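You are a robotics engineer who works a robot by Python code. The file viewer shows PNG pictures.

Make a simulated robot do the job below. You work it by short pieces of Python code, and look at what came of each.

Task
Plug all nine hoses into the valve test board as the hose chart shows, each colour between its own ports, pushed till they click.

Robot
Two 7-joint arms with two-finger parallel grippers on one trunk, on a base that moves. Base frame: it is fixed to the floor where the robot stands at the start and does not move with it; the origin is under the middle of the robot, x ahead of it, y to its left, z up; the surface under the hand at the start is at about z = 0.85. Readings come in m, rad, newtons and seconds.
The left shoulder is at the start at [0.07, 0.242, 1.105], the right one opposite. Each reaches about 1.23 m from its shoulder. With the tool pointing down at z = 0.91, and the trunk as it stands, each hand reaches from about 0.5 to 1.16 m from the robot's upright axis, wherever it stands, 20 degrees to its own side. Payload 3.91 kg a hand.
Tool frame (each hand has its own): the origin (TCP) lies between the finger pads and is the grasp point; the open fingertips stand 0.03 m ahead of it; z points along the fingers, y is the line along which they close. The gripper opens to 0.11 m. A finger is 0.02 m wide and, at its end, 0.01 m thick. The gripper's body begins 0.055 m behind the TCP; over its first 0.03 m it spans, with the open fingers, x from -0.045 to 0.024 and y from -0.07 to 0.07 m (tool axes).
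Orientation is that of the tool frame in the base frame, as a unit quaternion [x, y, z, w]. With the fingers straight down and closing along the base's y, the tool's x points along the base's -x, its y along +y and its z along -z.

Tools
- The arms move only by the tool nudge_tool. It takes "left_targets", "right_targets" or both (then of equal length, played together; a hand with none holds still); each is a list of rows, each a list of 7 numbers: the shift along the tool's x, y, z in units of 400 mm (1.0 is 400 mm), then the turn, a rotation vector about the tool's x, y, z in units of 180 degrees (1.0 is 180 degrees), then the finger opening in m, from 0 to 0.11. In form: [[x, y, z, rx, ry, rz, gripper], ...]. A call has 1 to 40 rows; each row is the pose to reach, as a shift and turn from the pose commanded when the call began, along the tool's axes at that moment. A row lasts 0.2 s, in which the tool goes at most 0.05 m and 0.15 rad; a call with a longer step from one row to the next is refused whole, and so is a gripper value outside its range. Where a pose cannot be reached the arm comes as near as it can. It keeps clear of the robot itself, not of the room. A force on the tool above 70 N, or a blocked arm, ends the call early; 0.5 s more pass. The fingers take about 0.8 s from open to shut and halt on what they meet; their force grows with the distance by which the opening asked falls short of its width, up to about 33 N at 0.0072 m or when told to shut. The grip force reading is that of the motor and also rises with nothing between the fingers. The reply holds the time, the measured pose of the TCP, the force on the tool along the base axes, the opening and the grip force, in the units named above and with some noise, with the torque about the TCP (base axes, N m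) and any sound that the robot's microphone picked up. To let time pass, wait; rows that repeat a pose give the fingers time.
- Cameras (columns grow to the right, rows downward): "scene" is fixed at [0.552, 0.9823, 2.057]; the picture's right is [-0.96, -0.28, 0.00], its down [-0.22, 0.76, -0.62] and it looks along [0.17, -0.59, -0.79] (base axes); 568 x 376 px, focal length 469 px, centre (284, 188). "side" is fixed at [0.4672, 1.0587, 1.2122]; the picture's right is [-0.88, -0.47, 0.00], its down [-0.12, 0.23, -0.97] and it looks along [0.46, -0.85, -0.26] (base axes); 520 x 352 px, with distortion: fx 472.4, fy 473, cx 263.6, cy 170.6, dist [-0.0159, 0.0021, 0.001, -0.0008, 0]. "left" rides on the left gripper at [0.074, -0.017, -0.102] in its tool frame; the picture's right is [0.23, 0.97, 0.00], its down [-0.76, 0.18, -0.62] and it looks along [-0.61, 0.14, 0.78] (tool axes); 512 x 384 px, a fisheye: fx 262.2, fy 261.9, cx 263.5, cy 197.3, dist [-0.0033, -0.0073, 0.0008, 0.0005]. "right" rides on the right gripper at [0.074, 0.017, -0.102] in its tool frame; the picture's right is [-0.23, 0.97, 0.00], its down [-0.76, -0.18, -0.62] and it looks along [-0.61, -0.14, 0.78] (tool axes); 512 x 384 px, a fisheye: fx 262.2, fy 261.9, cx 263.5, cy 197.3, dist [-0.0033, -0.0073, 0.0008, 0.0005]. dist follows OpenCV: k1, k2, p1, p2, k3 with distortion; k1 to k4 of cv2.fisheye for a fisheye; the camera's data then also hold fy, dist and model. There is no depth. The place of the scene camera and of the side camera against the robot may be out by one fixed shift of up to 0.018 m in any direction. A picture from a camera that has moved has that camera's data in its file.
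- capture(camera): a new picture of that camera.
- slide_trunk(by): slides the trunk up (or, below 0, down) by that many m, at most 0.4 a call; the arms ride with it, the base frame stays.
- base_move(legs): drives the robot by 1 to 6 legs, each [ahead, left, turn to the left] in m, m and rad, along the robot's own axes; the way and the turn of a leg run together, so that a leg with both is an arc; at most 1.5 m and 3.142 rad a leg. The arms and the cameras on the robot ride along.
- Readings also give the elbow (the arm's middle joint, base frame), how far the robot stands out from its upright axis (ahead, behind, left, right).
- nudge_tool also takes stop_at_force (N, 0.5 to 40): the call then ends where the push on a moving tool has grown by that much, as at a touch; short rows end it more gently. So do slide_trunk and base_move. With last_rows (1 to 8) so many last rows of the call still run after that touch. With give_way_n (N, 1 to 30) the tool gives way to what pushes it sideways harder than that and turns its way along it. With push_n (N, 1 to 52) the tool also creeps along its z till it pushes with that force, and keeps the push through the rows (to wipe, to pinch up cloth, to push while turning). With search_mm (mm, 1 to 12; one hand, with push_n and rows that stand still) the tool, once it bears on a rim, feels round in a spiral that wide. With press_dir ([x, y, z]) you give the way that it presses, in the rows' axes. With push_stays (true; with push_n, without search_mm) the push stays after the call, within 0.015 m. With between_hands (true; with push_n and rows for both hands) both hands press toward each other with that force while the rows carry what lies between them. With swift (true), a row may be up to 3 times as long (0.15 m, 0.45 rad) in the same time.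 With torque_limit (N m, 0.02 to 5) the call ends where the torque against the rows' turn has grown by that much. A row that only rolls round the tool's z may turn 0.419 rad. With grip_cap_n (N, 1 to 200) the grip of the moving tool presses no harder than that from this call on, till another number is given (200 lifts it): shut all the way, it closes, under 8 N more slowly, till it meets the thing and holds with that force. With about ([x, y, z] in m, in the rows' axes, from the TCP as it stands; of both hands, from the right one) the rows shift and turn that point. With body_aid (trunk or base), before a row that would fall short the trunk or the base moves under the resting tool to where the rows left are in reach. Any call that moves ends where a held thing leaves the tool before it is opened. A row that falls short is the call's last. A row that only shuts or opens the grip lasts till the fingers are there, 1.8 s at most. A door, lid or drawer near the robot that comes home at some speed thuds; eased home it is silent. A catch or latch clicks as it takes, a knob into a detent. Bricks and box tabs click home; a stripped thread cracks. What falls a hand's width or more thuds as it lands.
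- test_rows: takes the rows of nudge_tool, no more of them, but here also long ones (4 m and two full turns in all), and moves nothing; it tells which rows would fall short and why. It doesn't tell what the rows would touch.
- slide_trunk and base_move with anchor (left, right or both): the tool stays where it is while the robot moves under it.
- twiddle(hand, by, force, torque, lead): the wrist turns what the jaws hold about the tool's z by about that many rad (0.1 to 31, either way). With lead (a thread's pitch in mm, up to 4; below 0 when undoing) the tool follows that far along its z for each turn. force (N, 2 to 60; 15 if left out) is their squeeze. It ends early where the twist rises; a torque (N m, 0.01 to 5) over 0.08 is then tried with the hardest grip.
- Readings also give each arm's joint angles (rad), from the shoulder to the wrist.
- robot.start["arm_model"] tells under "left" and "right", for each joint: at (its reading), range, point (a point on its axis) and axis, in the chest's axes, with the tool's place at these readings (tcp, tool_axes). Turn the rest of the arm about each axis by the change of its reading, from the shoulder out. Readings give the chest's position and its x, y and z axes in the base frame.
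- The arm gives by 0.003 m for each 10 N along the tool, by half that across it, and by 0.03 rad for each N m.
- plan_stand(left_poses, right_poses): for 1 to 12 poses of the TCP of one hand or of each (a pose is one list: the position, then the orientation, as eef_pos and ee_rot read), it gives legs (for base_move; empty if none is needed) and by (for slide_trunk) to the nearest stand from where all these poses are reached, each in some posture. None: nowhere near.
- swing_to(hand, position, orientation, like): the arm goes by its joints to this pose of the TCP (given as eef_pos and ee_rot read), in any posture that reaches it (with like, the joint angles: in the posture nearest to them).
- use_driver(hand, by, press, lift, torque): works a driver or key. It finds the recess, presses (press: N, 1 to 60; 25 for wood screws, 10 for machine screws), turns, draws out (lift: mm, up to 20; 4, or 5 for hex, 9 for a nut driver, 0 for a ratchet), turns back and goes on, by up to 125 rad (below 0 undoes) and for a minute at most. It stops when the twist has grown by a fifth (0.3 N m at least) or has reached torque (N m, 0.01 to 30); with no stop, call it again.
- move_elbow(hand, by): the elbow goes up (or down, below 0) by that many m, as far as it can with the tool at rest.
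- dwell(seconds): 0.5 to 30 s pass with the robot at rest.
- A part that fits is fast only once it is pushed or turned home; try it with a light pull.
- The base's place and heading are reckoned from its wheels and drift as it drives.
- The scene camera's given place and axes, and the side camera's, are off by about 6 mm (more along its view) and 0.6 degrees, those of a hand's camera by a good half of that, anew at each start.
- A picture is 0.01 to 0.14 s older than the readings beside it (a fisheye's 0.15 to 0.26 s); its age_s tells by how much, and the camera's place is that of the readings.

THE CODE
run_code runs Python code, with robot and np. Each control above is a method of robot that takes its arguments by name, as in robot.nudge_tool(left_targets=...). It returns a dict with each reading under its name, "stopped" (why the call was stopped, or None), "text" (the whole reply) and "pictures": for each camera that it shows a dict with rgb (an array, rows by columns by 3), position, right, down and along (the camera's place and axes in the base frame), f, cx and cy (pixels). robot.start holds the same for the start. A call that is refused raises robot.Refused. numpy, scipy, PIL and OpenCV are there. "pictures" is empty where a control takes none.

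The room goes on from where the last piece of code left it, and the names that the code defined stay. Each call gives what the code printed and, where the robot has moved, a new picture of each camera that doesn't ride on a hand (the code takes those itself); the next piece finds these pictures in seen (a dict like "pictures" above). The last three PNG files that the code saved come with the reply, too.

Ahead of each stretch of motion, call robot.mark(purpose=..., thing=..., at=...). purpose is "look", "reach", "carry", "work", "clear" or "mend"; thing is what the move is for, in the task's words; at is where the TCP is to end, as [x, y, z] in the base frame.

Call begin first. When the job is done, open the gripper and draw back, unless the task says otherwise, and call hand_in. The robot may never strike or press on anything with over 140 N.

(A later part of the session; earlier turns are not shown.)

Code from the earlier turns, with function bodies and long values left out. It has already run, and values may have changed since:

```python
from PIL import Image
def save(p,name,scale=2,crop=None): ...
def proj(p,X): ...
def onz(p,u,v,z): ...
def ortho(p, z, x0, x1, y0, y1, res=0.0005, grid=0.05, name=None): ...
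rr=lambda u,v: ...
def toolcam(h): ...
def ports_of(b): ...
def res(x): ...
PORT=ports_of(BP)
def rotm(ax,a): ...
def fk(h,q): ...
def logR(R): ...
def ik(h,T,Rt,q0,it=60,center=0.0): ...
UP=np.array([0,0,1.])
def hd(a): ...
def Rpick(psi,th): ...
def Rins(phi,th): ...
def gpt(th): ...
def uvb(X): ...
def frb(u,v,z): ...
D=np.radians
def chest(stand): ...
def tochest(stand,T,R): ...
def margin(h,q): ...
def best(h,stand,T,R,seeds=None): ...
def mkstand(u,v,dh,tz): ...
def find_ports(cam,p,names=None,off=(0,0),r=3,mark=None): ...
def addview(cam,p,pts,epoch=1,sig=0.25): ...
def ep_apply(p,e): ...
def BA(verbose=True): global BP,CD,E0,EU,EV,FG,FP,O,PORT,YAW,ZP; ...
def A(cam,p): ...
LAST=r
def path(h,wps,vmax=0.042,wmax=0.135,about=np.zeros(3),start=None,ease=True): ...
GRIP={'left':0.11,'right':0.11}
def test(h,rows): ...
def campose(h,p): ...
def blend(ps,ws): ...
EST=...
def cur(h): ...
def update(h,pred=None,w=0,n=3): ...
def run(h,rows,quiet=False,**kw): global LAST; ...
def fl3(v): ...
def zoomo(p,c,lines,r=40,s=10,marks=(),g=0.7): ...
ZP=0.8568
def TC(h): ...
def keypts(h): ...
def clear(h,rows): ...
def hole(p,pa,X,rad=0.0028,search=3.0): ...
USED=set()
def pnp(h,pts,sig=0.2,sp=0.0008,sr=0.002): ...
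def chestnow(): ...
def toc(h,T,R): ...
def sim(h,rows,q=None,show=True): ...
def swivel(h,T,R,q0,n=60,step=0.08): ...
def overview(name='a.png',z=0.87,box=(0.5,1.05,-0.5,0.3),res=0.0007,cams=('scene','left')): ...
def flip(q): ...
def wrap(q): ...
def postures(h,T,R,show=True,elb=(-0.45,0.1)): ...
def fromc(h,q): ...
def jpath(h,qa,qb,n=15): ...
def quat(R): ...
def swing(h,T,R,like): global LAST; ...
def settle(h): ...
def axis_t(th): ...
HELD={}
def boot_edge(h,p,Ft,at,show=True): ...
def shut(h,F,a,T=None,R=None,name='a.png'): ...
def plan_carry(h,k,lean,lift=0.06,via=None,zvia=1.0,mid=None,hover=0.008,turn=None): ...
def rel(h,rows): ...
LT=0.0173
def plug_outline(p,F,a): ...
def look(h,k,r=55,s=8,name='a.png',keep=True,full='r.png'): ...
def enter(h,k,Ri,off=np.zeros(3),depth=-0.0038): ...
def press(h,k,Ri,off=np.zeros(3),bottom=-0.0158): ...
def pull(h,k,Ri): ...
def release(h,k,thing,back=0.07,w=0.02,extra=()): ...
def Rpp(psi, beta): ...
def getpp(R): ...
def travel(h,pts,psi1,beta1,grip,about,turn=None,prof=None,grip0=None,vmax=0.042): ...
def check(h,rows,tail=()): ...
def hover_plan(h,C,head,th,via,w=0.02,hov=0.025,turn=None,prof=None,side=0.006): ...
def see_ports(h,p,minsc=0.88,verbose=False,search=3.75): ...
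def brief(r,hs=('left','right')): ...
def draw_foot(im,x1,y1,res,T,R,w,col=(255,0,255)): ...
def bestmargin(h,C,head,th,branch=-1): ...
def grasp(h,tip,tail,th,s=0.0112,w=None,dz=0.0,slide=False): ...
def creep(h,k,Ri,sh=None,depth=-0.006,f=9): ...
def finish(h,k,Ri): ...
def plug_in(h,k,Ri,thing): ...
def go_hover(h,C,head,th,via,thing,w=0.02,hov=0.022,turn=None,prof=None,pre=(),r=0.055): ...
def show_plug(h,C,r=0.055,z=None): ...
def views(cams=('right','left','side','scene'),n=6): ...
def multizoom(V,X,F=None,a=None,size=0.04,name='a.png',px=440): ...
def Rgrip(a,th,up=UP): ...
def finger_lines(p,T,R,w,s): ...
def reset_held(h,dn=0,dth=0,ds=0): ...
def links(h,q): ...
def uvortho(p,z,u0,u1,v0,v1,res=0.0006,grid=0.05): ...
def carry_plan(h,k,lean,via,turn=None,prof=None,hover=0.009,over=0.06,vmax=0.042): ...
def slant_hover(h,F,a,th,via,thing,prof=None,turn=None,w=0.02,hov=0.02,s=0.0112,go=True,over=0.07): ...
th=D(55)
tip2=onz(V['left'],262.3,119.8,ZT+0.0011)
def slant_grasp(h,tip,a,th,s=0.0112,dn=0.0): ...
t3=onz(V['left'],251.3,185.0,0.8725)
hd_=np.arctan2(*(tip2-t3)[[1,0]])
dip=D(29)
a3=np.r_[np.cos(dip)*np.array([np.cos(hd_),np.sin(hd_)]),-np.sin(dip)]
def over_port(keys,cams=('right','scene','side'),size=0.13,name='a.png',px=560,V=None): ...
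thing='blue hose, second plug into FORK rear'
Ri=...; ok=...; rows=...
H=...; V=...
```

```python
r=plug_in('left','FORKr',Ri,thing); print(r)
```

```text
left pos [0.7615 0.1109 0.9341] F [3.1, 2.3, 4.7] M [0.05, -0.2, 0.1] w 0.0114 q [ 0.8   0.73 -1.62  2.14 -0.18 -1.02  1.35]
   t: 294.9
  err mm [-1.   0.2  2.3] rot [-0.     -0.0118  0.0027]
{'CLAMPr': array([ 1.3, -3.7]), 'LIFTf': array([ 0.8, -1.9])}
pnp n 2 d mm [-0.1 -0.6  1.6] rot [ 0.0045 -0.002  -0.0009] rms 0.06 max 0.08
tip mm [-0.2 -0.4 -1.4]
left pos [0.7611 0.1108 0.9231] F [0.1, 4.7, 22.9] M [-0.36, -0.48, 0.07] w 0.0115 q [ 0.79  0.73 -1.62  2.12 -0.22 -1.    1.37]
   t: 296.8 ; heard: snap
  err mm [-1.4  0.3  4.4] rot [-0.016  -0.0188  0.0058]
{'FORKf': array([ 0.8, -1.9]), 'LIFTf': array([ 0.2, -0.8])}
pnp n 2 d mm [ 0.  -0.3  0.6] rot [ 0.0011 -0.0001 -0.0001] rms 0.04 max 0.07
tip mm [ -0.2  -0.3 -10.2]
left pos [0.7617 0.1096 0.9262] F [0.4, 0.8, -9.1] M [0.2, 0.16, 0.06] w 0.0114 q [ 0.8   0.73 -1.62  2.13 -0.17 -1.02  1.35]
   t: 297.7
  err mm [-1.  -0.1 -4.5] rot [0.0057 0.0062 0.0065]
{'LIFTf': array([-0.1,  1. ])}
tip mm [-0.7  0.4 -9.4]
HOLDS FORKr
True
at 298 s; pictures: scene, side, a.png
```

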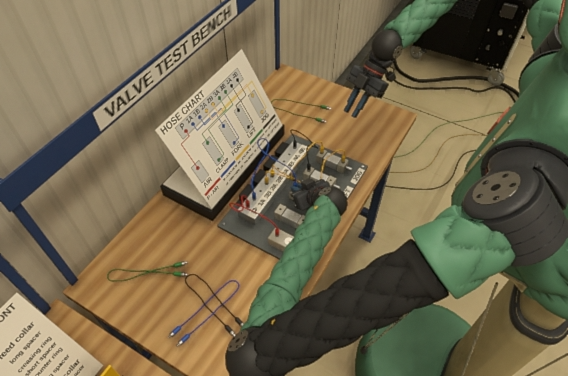

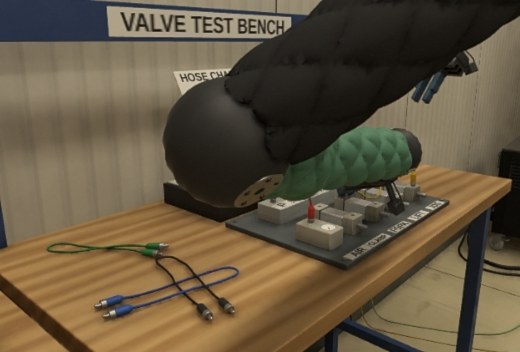

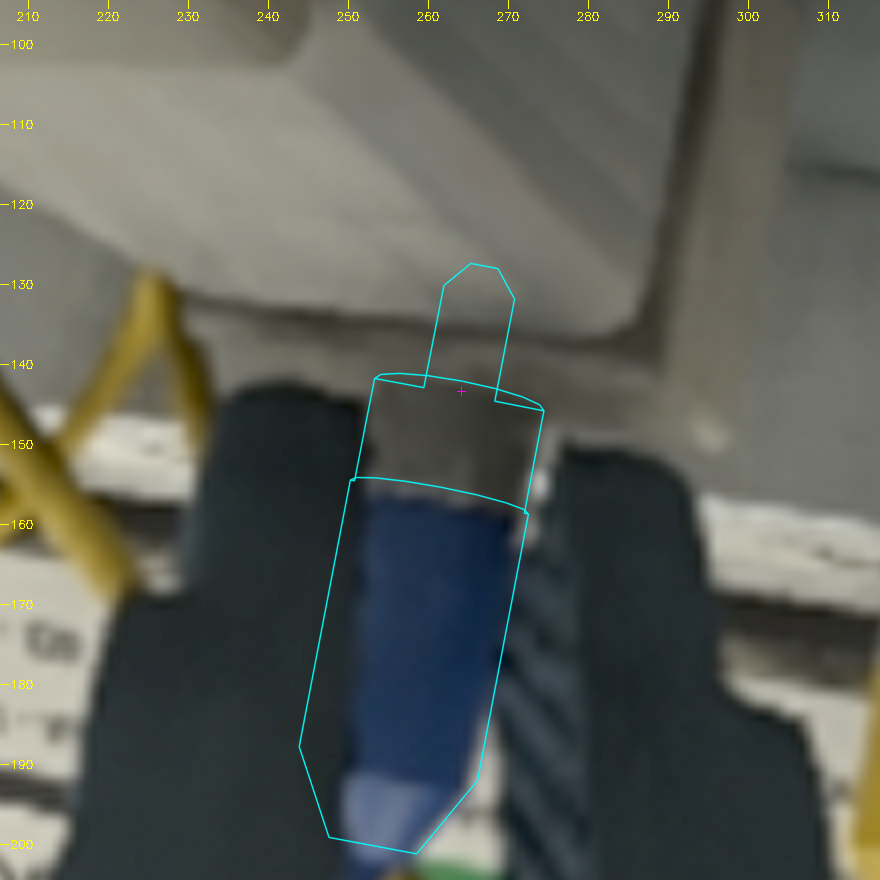

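```python
release('left','FORKr',thing,back=0.06)
V=views(n=4)
Image.fromarray(np.hstack([ortho(V['scene'],ZP,0.95,1.25,0.33,0.6,res=0.0004),ortho(V['side'],ZP,0.95,1.25,0.33,0.6,res=0.0004)])).save('a.png')
Image.fromarray(np.hstack([ortho(V['scene'],ZP,0.72,1.05,-0.42,-0.18,res=0.0004),ortho(V['right'],ZP,0.72,1.05,-0.42,-0.18,res=0.0004)])).save('b.png')
save(V['right'],'r.png',2)
```

```text
left pos [0.7248 0.1408 0.9605] F [-0.8, 0.8, 0.0] M [-0.02, 0.01, -0.02] w 0.0196 q [ 0.8   0.8  -1.63  2.26 -0.18 -1.07  1.35]
   t: 299.4
  err mm [ 0.1 -1.5  0.8] rot [-0.0073 -0.0018 -0.0012]
pnp n 5 d mm [ 0.4 -1.4  0.8] rot [-0.0043 -0.0012 -0.0009] rms 0.13 max 0.25
at 299 s; pictures: scene, side, a.png, b.png, r.png
```

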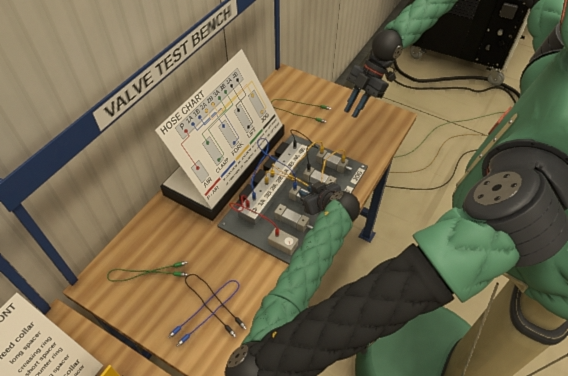

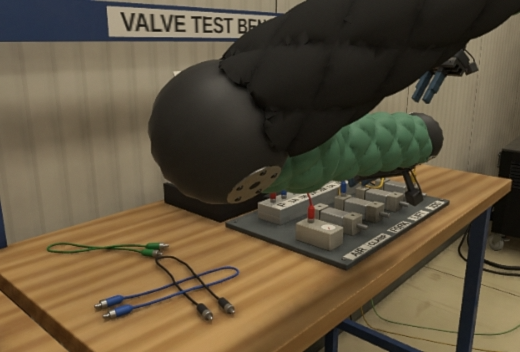

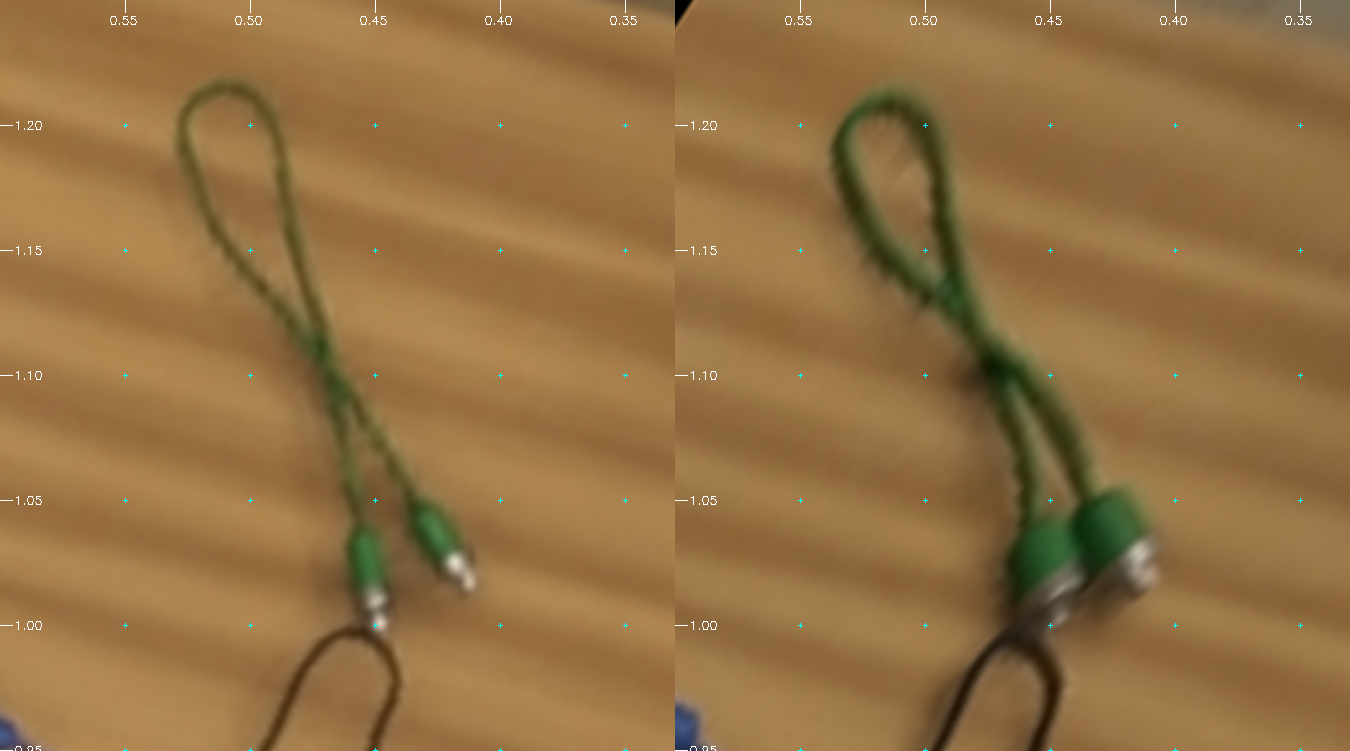

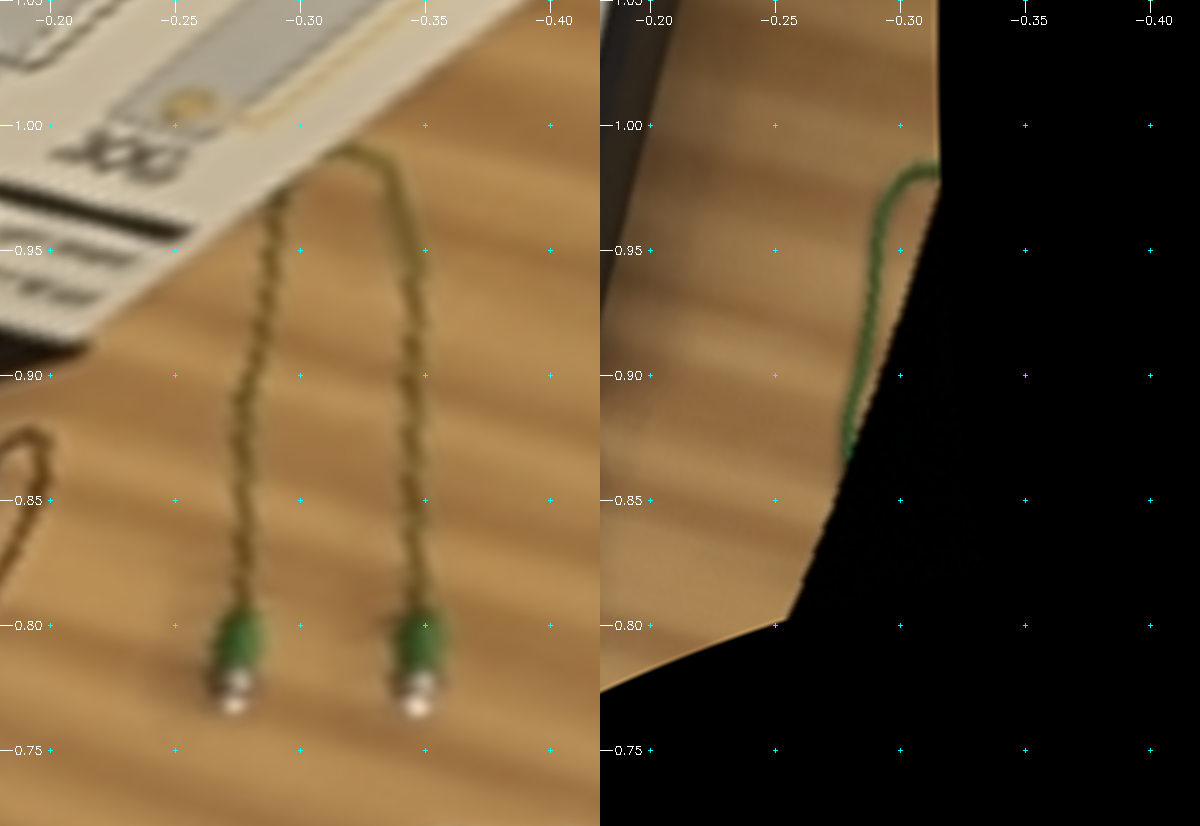

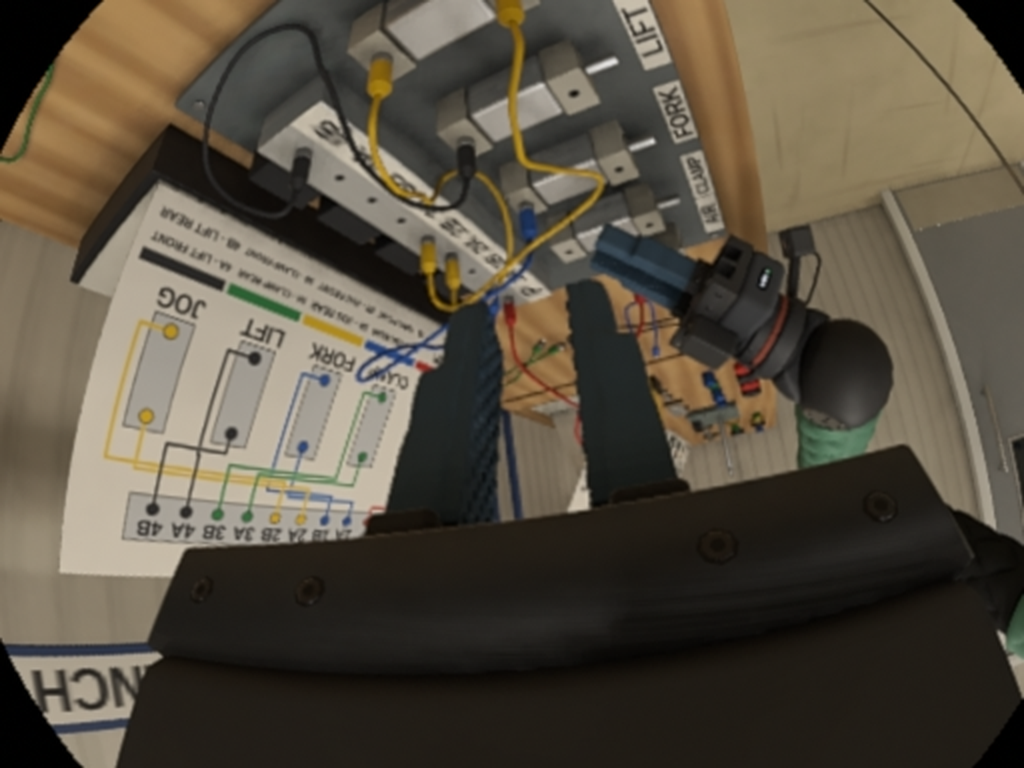

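```python
thL=D(48); T,R=cur('left'); p0=T+R@gpt(thL); print(uvb(p0),np.degrees(getpp(R)))
rowsL,okL,atL=hover_plan('left',(1.033,0.423),211,thL,[p0+[0,0.01,0.06],frb(-0.25,-0.12,1.10),frb(-0.38,0.03,1.03)],prof=[0.05,0.5,0.95,1,1],hov=0.022)
Q,M,E=sim('left',rowsL,show=False); print(np.round(M.min(0),2),np.round([uvb(x) for x in links('left',Q[-1])[3:]],3).tolist())
thR=D(44); T,R=cur('right'); p0=T+R@gpt(thR); print(uvb(p0),np.degrees(getpp(R)))
rowsR,okR,atR=hover_plan('right',(0.792,-0.275),177,thR,[np.array([0.76,-0.24,1.03])],prof=[0.75,1,1],hov=0.022)
Q,M,E=sim('right',rowsR,show=False); print(np.round(M.min(0),2),np.round([uvb(x) for x in links('right',Q[-1])[3:]],3).tolist())
```

```text
[-0.0313 -0.1329  0.9509] [138.3673 144.9052]
yaw 73 pitch -97
sim end [ 0.95  0.75 -1.28  1.05  1.88 -1.61  0.97] min margin 0.08 j4 row 4 maxerr 0.0002
clear body/fingers/chart [0.0632 0.0235 0.2129] [20 20  0] 21
22 rows: every row is in reach
[1.87 1.18 0.94 0.08 0.96 0.33 1.63] [[-0.599, -0.283, 1.213], [-0.588, -0.132, 1.151], [-0.49, 0.175, 1.044], [-0.464, 0.149, 1.003], [-0.4, 0.085, 0.902]]
[ 0.1817 -0.1627  1.1024] [-120.0359  125.5082]
yaw -63 pitch -82
sim end [ 1.44  0.55 -2.28  1.21  2.07 -1.56  0.31] min margin 0.16 j4 row 0 maxerr 0.0001
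clear body/fingers/chart [0.0573 0.0234 0.1416] [15 15 15] 16
17 rows: every row is in reach
[1.14 0.97 0.29 0.16 0.78 0.4  2.6 ] [[0.507, -0.16, 1.369], [0.463, -0.041, 1.265], [0.315, 0.159, 1.033], [0.323, 0.12, 0.995], [0.341, 0.025, 0.901]]
at 299 s; pictures: scene, side
```

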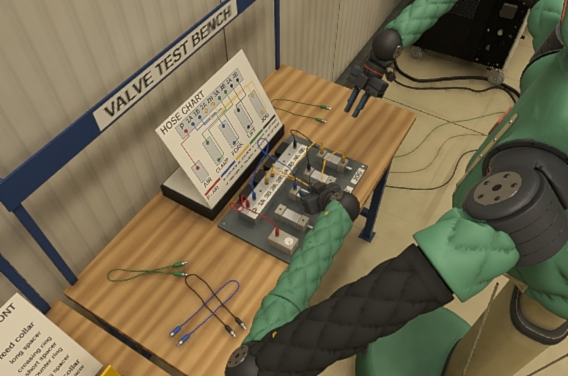

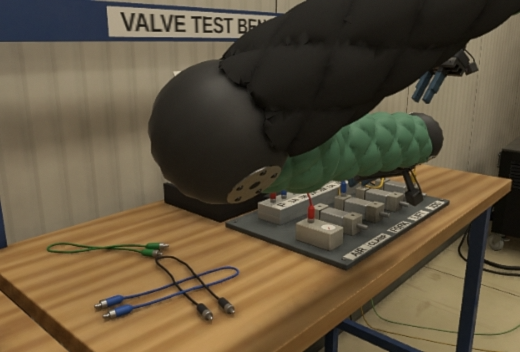

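```python
def run2(rl,rr):
    global LAST
    n=max(len(rl),len(rr)); rl=list(rl)+[rl[-1]]*(n-len(rl)); rr=list(rr)+[rr[-1]]*(n-len(rr)); assert n<=40
    LAST=robot.nudge_tool(left_targets=rel('left',rl),right_targets=rel('right',rr))
    for h,rows in (('left',rl),('right',rr)):
        GRIP[h]=rows[-1][2]; mm=update(h,None if LAST['stopped'] else rows[-1][:2],1); brief(LAST,(h,)); print('  err mm',np.round((mm[0]-rows[-1][0])*1e3,1),'rot',logR(mm[1]@rows[-1][1].T)); settle(h)
thing='green hose 3A-CLAMP rear, first plug'
robot.mark(purpose='reach',thing=thing+' (right hand); other green hose (left hand)',at=fl3(atR))
run2(rowsL,rowsR)
show_plug('left',(1.033,0.423)); Image.open('a.png').save('b.png')
show_plug('right',(0.792,-0.275))
```

```text
left pos [1.0444 0.4319 0.9045] F [0.8, -0.4, 0.1] M [0.02, -0.03, -0.04] w 0.0196 q [ 0.97  0.79 -1.28  1.13  1.89 -1.62  1.01]
   t: 304.7
  err mm [-0.1  2.5  1.5] rot [-0.0006 -0.0023 -0.0057]
{}
right pos [ 0.8031 -0.2781  0.9026] F [-0.3, -0.4, 1.0] M [-0.03, 0.01, -0.02] w 0.0203 q [ 1.43  0.62 -2.17  1.28  1.99 -1.62  0.36]
   t: 304.7
  err mm [-3.5 -2.   0.7] rot [-0.0036  0.005   0.0007]
{}
at 305 s; pictures: scene, side, b.png, a.png, r.png
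```

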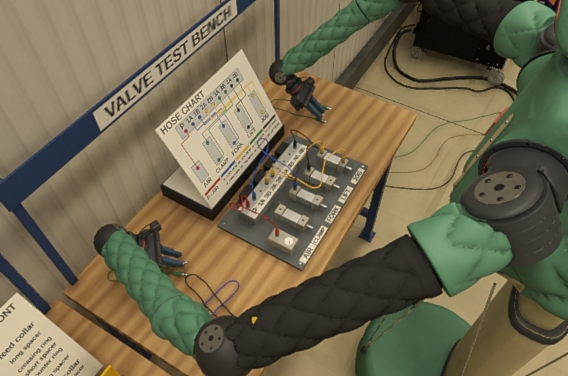

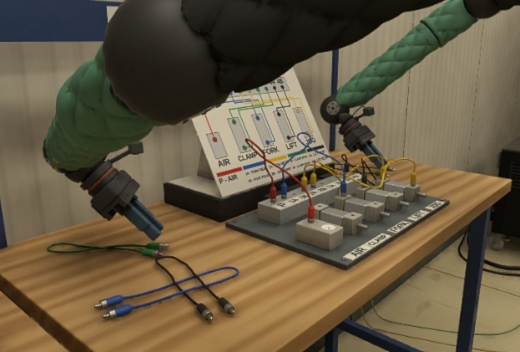

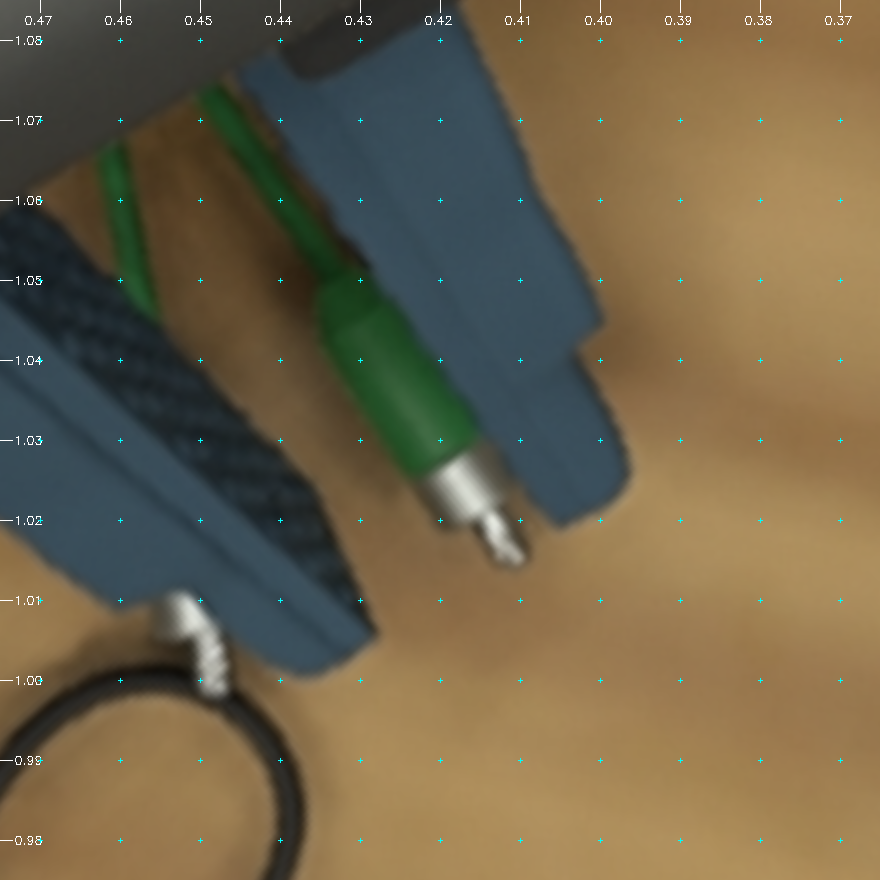

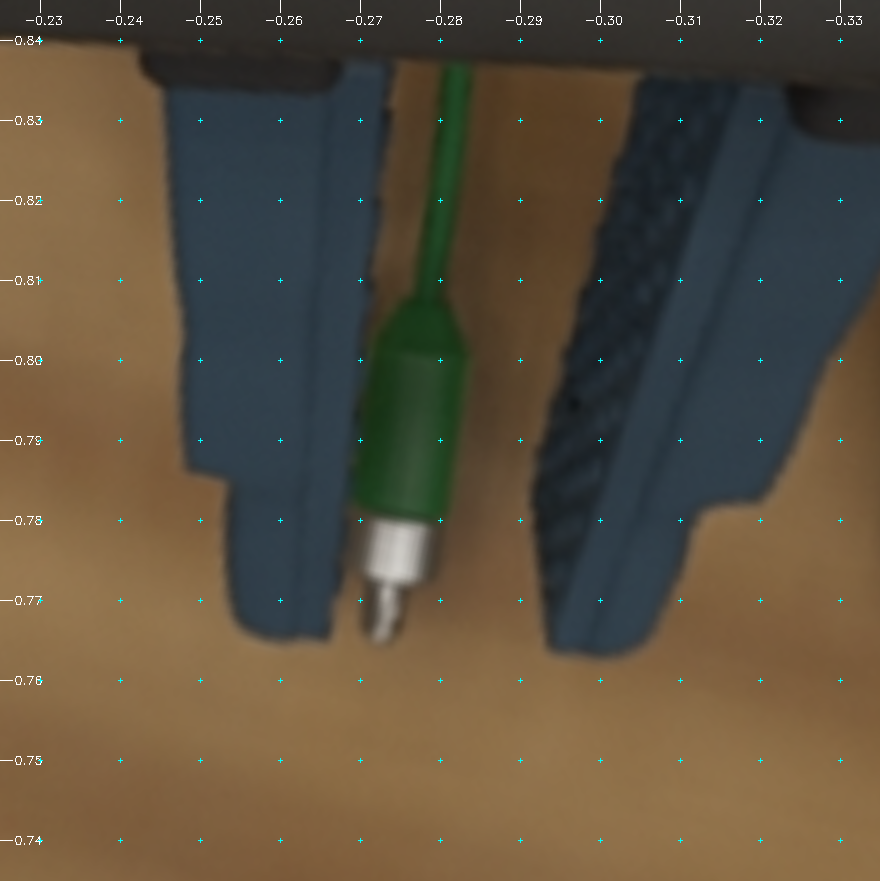

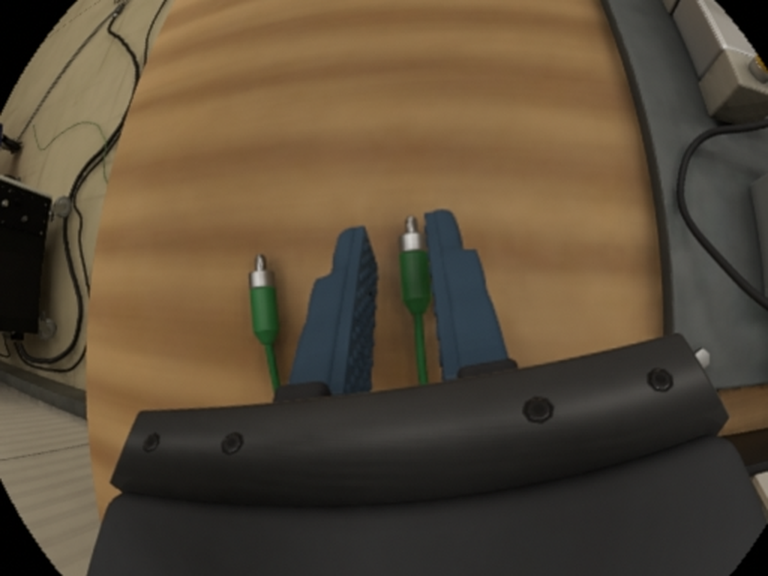

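```python
G1tip,G1tail=(1.0141,0.4103),(1.051,0.4338)
H=grasp('right',(0.7643,-0.2725),(0.8078,-0.2785),thR); print(H)
V=over_port(['3A','CLAMPr'],cams=('scene','side'),size=0.19,name='r.png',px=800)
```

```text
len 0.043911843504913325 head 172.1466866980218
right pos [ 0.8082 -0.2778  0.8789] F [0.4, 0.6, -0.3] M [-0.02, 0.03, 0.02] w 0.0203 q [ 1.38  0.61 -2.14  1.22  2.02 -1.6   0.39]
   t: 305.9
  err mm [ 1.3  0.6 -0.7] rot [-0.0037 -0.001   0.0044]
{}
left to go mm [-0.4 -0.2  0.2]
right pos [ 0.8101 -0.2792  0.8785] F [-0.5, 0.3, 1.0] M [0.0, -0.04, -0.02] w 0.0115 q [ 1.38  0.61 -2.14  1.21  2.02 -1.61  0.39]
   t: 306.5
  err mm [ 2.1 -0.9 -0.5] rot [-0.0026  0.0004  0.0007]
{}
ds 0.0003 axis over low corner 0.0066 edge ahead of low corner 0.0127
{'Ft': array([0.004 , 0.    , 0.0345]), 'at': array([0.695, 0.   , 0.719]), 'th': np.float64(0.7684366548859366), 'tip': array([0.0161, 0.    , 0.047 ])}
at 307 s; pictures: scene, side, b.png, a.png, r.png
```

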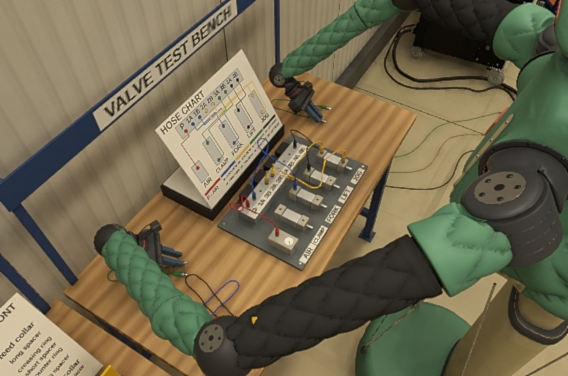

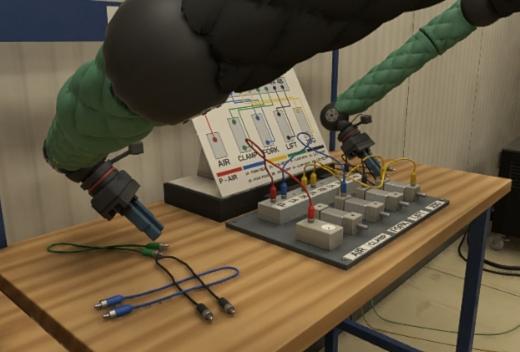

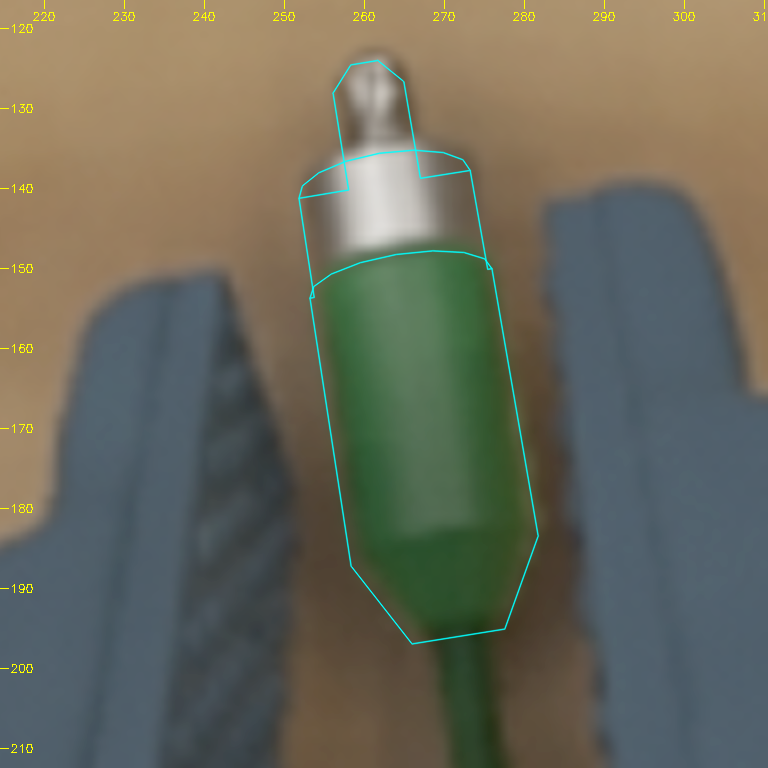

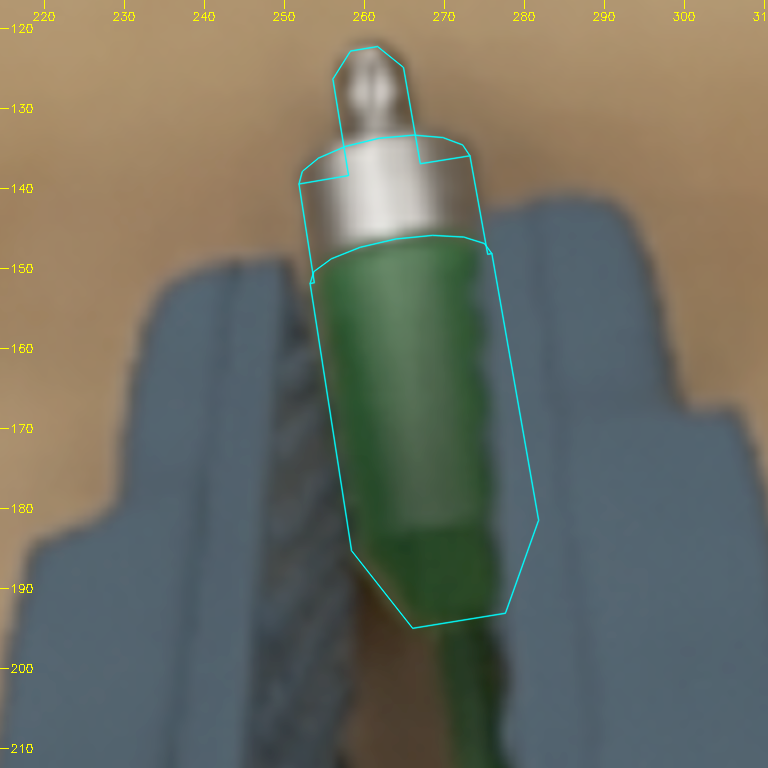

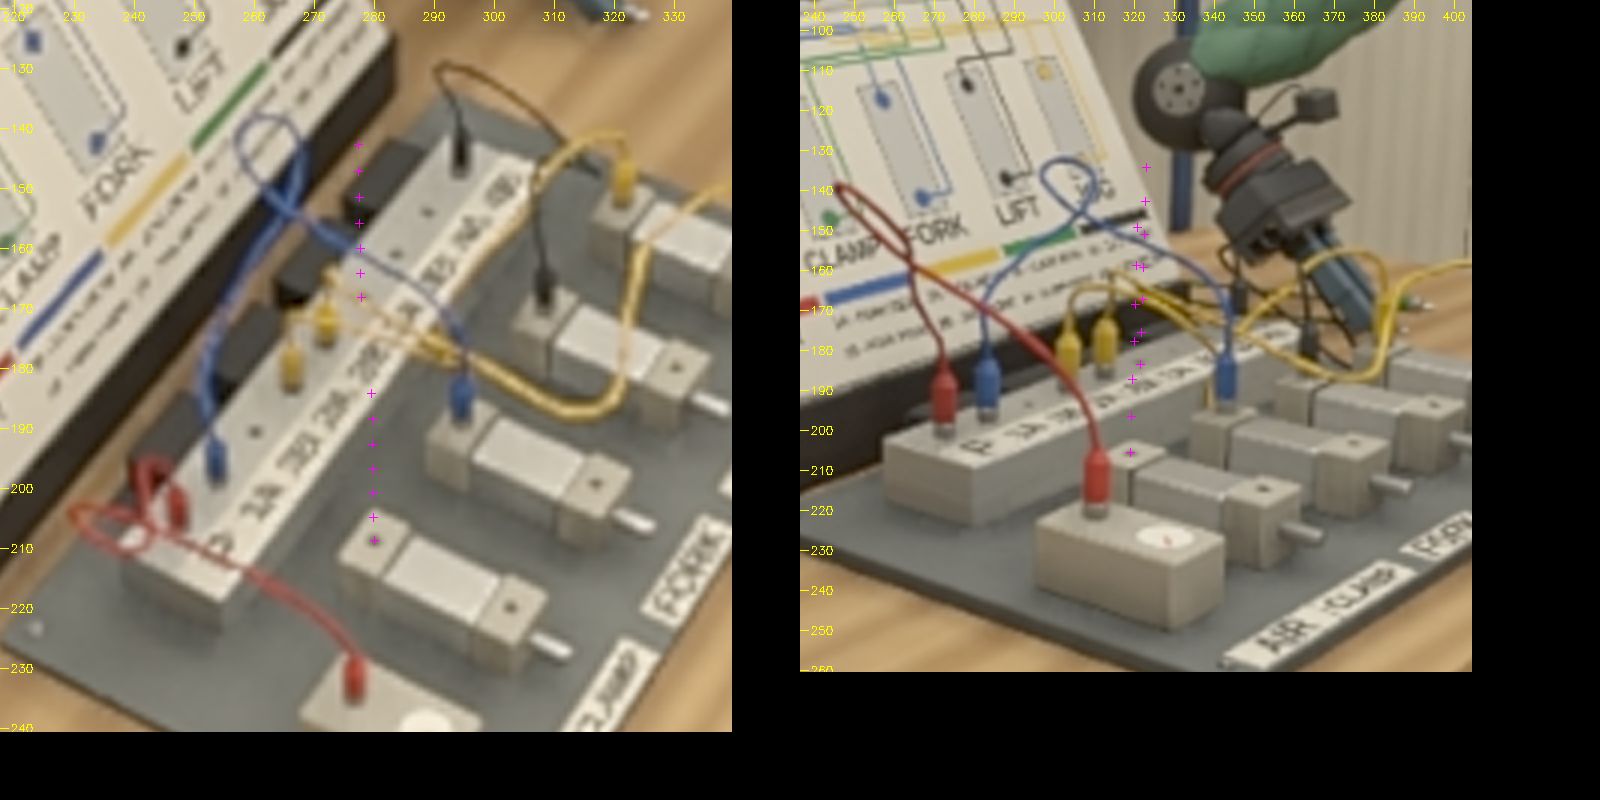

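```python
thing='green hose, first plug into 3A'
rows,Ri,ok=carry_plan('right','3A',12,[(0,0,0.05),frb(0.27,-0.02,1.02),frb(0.13,-0.01,1.04)],prof=[0.03,0.45,0.95,1,1],over=0.10)
Q,M,E=sim('right',rows,show=False); print(np.round(M.min(0),2))
if ok:
    robot.mark(purpose='carry',thing=thing,at=fl3(rows[-1][0])); run('right',rows); settle('right'); look('right','3A')
```

```text
yaw 6 pitch 90
sim end [ 1.33  0.58 -2.08  2.    0.2  -1.12  1.8 ] min margin 0.29 j4 row 11 maxerr 0.0002
clear body/fingers/chart [0.0563 0.021  0.0817] [ 0  0 17] 18
21 rows: every row is in reach
[1.24 0.99 0.42 0.29 0.85 0.4  1.22]
right pos [0.8373 0.0281 0.9511] F [0.4, 0.5, 0.1] M [0.02, 0.0, 0.05] w 0.0114 q [ 1.35  0.59 -2.06  2.03  0.23 -1.13  1.77]
   t: 310.7
  err mm [ 3.  -0.2 -1.4] rot [-0.001  -0.0004  0.002 ]
{'3A': array([0.3, 0.8]), '4A': array([-0.3,  1. ])}
{'3A': array([0.3, 0.8]), '4A': array([-0.3,  1. ])}
pnp n 2 d mm [ 0.4 -0.2 -0.8] rot [ 0.0004 -0.0002 -0.    ] rms 0.04 max 0.05
tip mm [ 3.5 -0.3  6.9]
at 311 s; pictures: scene, side, a.png, r.png
```

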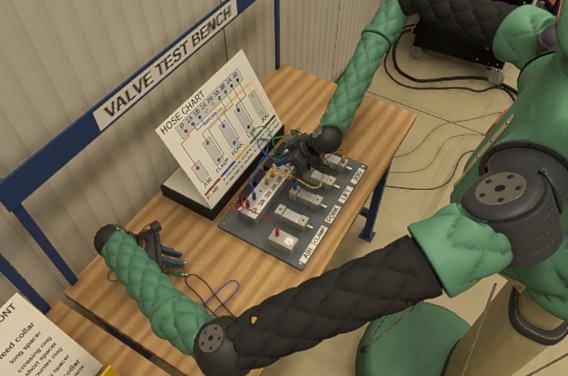

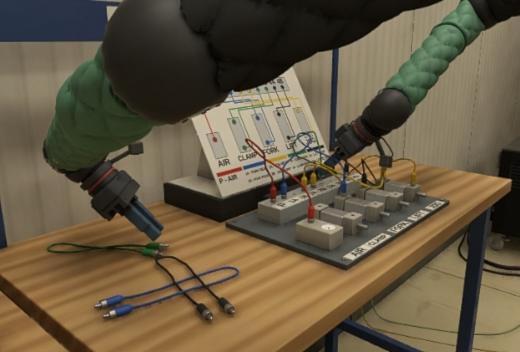

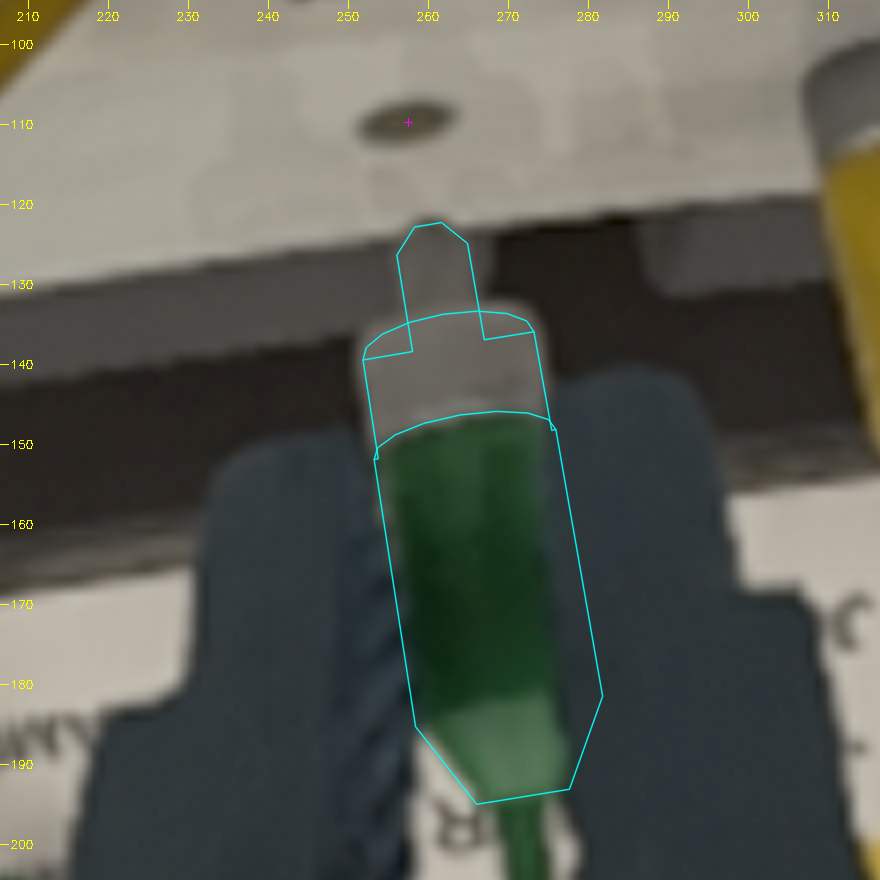

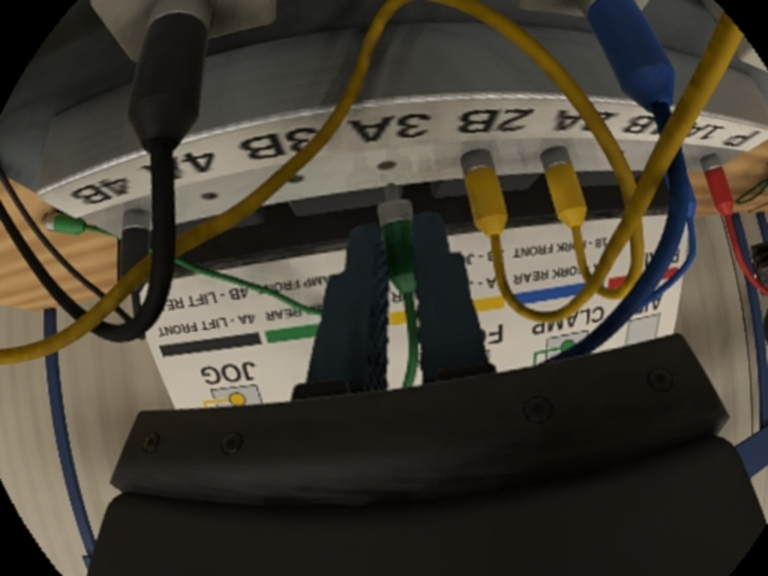

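```python
r=plug_in('right','3A',Ri,thing); print(r)
if r:
    release('right','3A',thing,back=0.07)
    V=views(); save(V['right'],'r.png',1.5); save(V['scene'],'b.png',2.2)
```

```text
right pos [0.8341 0.0287 0.9428] F [0.7, -0.5, 2.2] M [0.0, -0.06, 0.0] w 0.0114 q [ 1.33  0.59 -2.06  2.02  0.21 -1.14  1.77]
   t: 312.4
  err mm [-1.6  0.9  3.2] rot [-0.0033 -0.0017  0.0001]
{'4A': array([0.3, 0.2])}
tip mm [-1.5  0.8 -0.5]
right pos [0.8343 0.0277 0.9326] F [0.8, -2.5, 14.9] M [-0.09, -0.32, -0.02] w 0.0114 q [ 1.33  0.59 -2.07  2.01  0.19 -1.13  1.78]
   t: 314.2 ; heard: snap
  err mm [ 0.2 -1.   5.8] rot [-0.0053 -0.0141  0.001 ]
{'1B': array([-1.4, -0.2]), '4A': array([-0.9,  0.1])}
pnp n 2 d mm [-0.3  0.9  0.3] rot [ 0.0007 -0.0001  0.0002] rms 0.02 max 0.03
tip mm [-0.8  0.4 -9.4]
right pos [0.8348 0.0276 0.9329] F [1.4, -1.7, -2.0] M [-0.08, -0.04, -0.02] w 0.0114 q [ 1.33  0.59 -2.06  2.01  0.21 -1.13  1.78]
   t: 315.1
  err mm [ 0.7 -1.2 -1.8] rot [-0.0014 -0.0002 -0.0029]
{'1B': array([0.8, 2. ]), '4A': array([-0.4,  1.3])}
pnp n 2 d mm [ 0.4  0.1 -1.2] rot [-0.0032  0.0004  0.0006] rms 0.05 max 0.09
tip mm [-0.7  0.3 -9.6]
PULL WEAK
False
at 315 s; pictures: scene, side, a.png
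```

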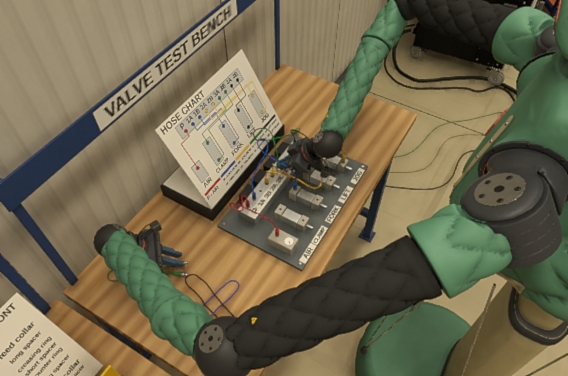

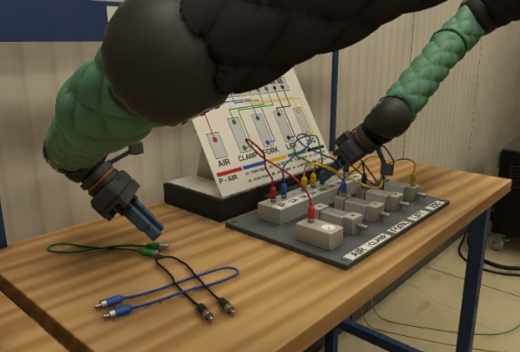

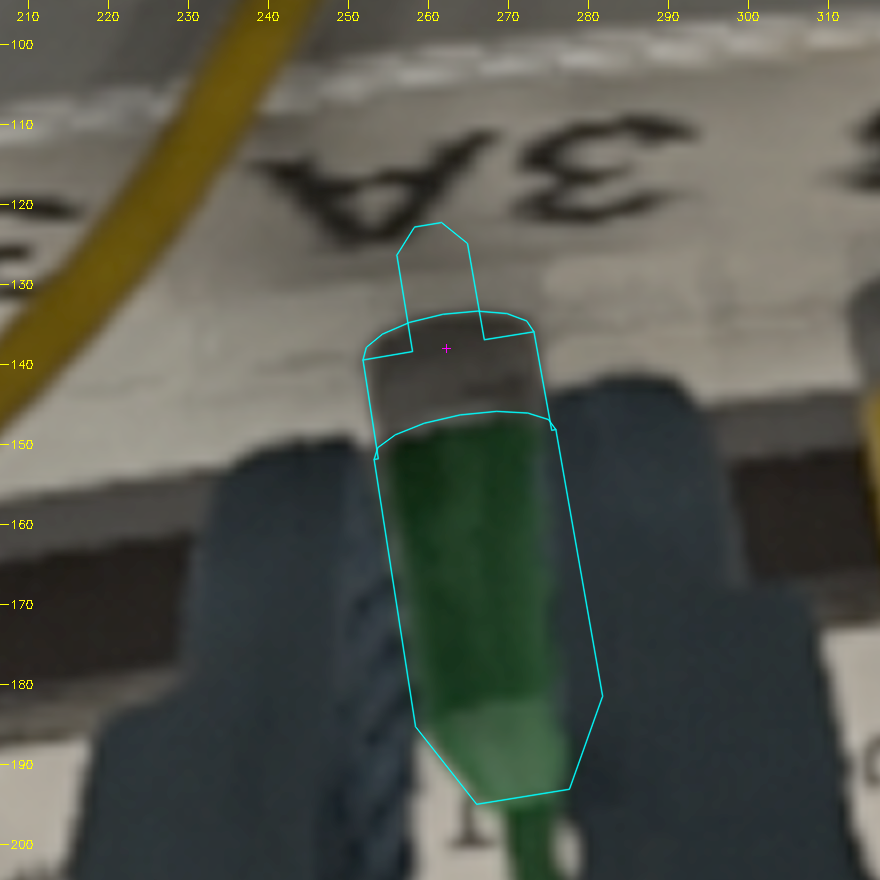

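```python
r=pull('right','3A',Ri); print(r)
if r:
    USED.add('3A'); release('right','3A',thing,back=0.07)
    V=views(); save(V['right'],'r.png',1.5); save(V['scene'],'b.png',2.2)
```

```text
right pos [0.8343 0.0278 0.934 ] F [2.4, -1.9, -6.0] M [-0.08, 0.08, -0.02] w 0.0114 q [ 1.33  0.59 -2.06  2.02  0.21 -1.13  1.78]
   t: 315.8
  err mm [ 1.1  0.2 -1.8] rot [ 0.0025  0.0004 -0.0023]
{'1B': array([0.8, 1.7]), '4A': array([0.7, 2.5])}
pnp n 2 d mm [-0.3 -0.3 -1.4] rot [ 0.0013 -0.0001 -0.0006] rms 0.04 max 0.06
tip mm [-0.6  0.1 -9.6]
True
right pos [0.7857 0.0299 0.9861] F [1.1, 0.0, 0.3] M [0.01, 0.02, 0.01] w 0.0202 q [ 1.36  0.64 -2.06  2.17  0.22 -1.23  1.78]
   t: 318.7
  err mm [-0.5  0.6  3.6] rot [-0.0008 -0.0032 -0.0016]
{'3B': array([-0.3,  2. ]), '4A': array([-0.5,  2.2]), 'CLAMPr': array([0.8, 2. ])}
pnp n 3 d mm [ 0.1  0.4 -1.9] rot [0.0003 0.0001 0.0003] rms 0.06 max 0.10
at 319 s; pictures: scene, side, a.png, r.png, b.png
```

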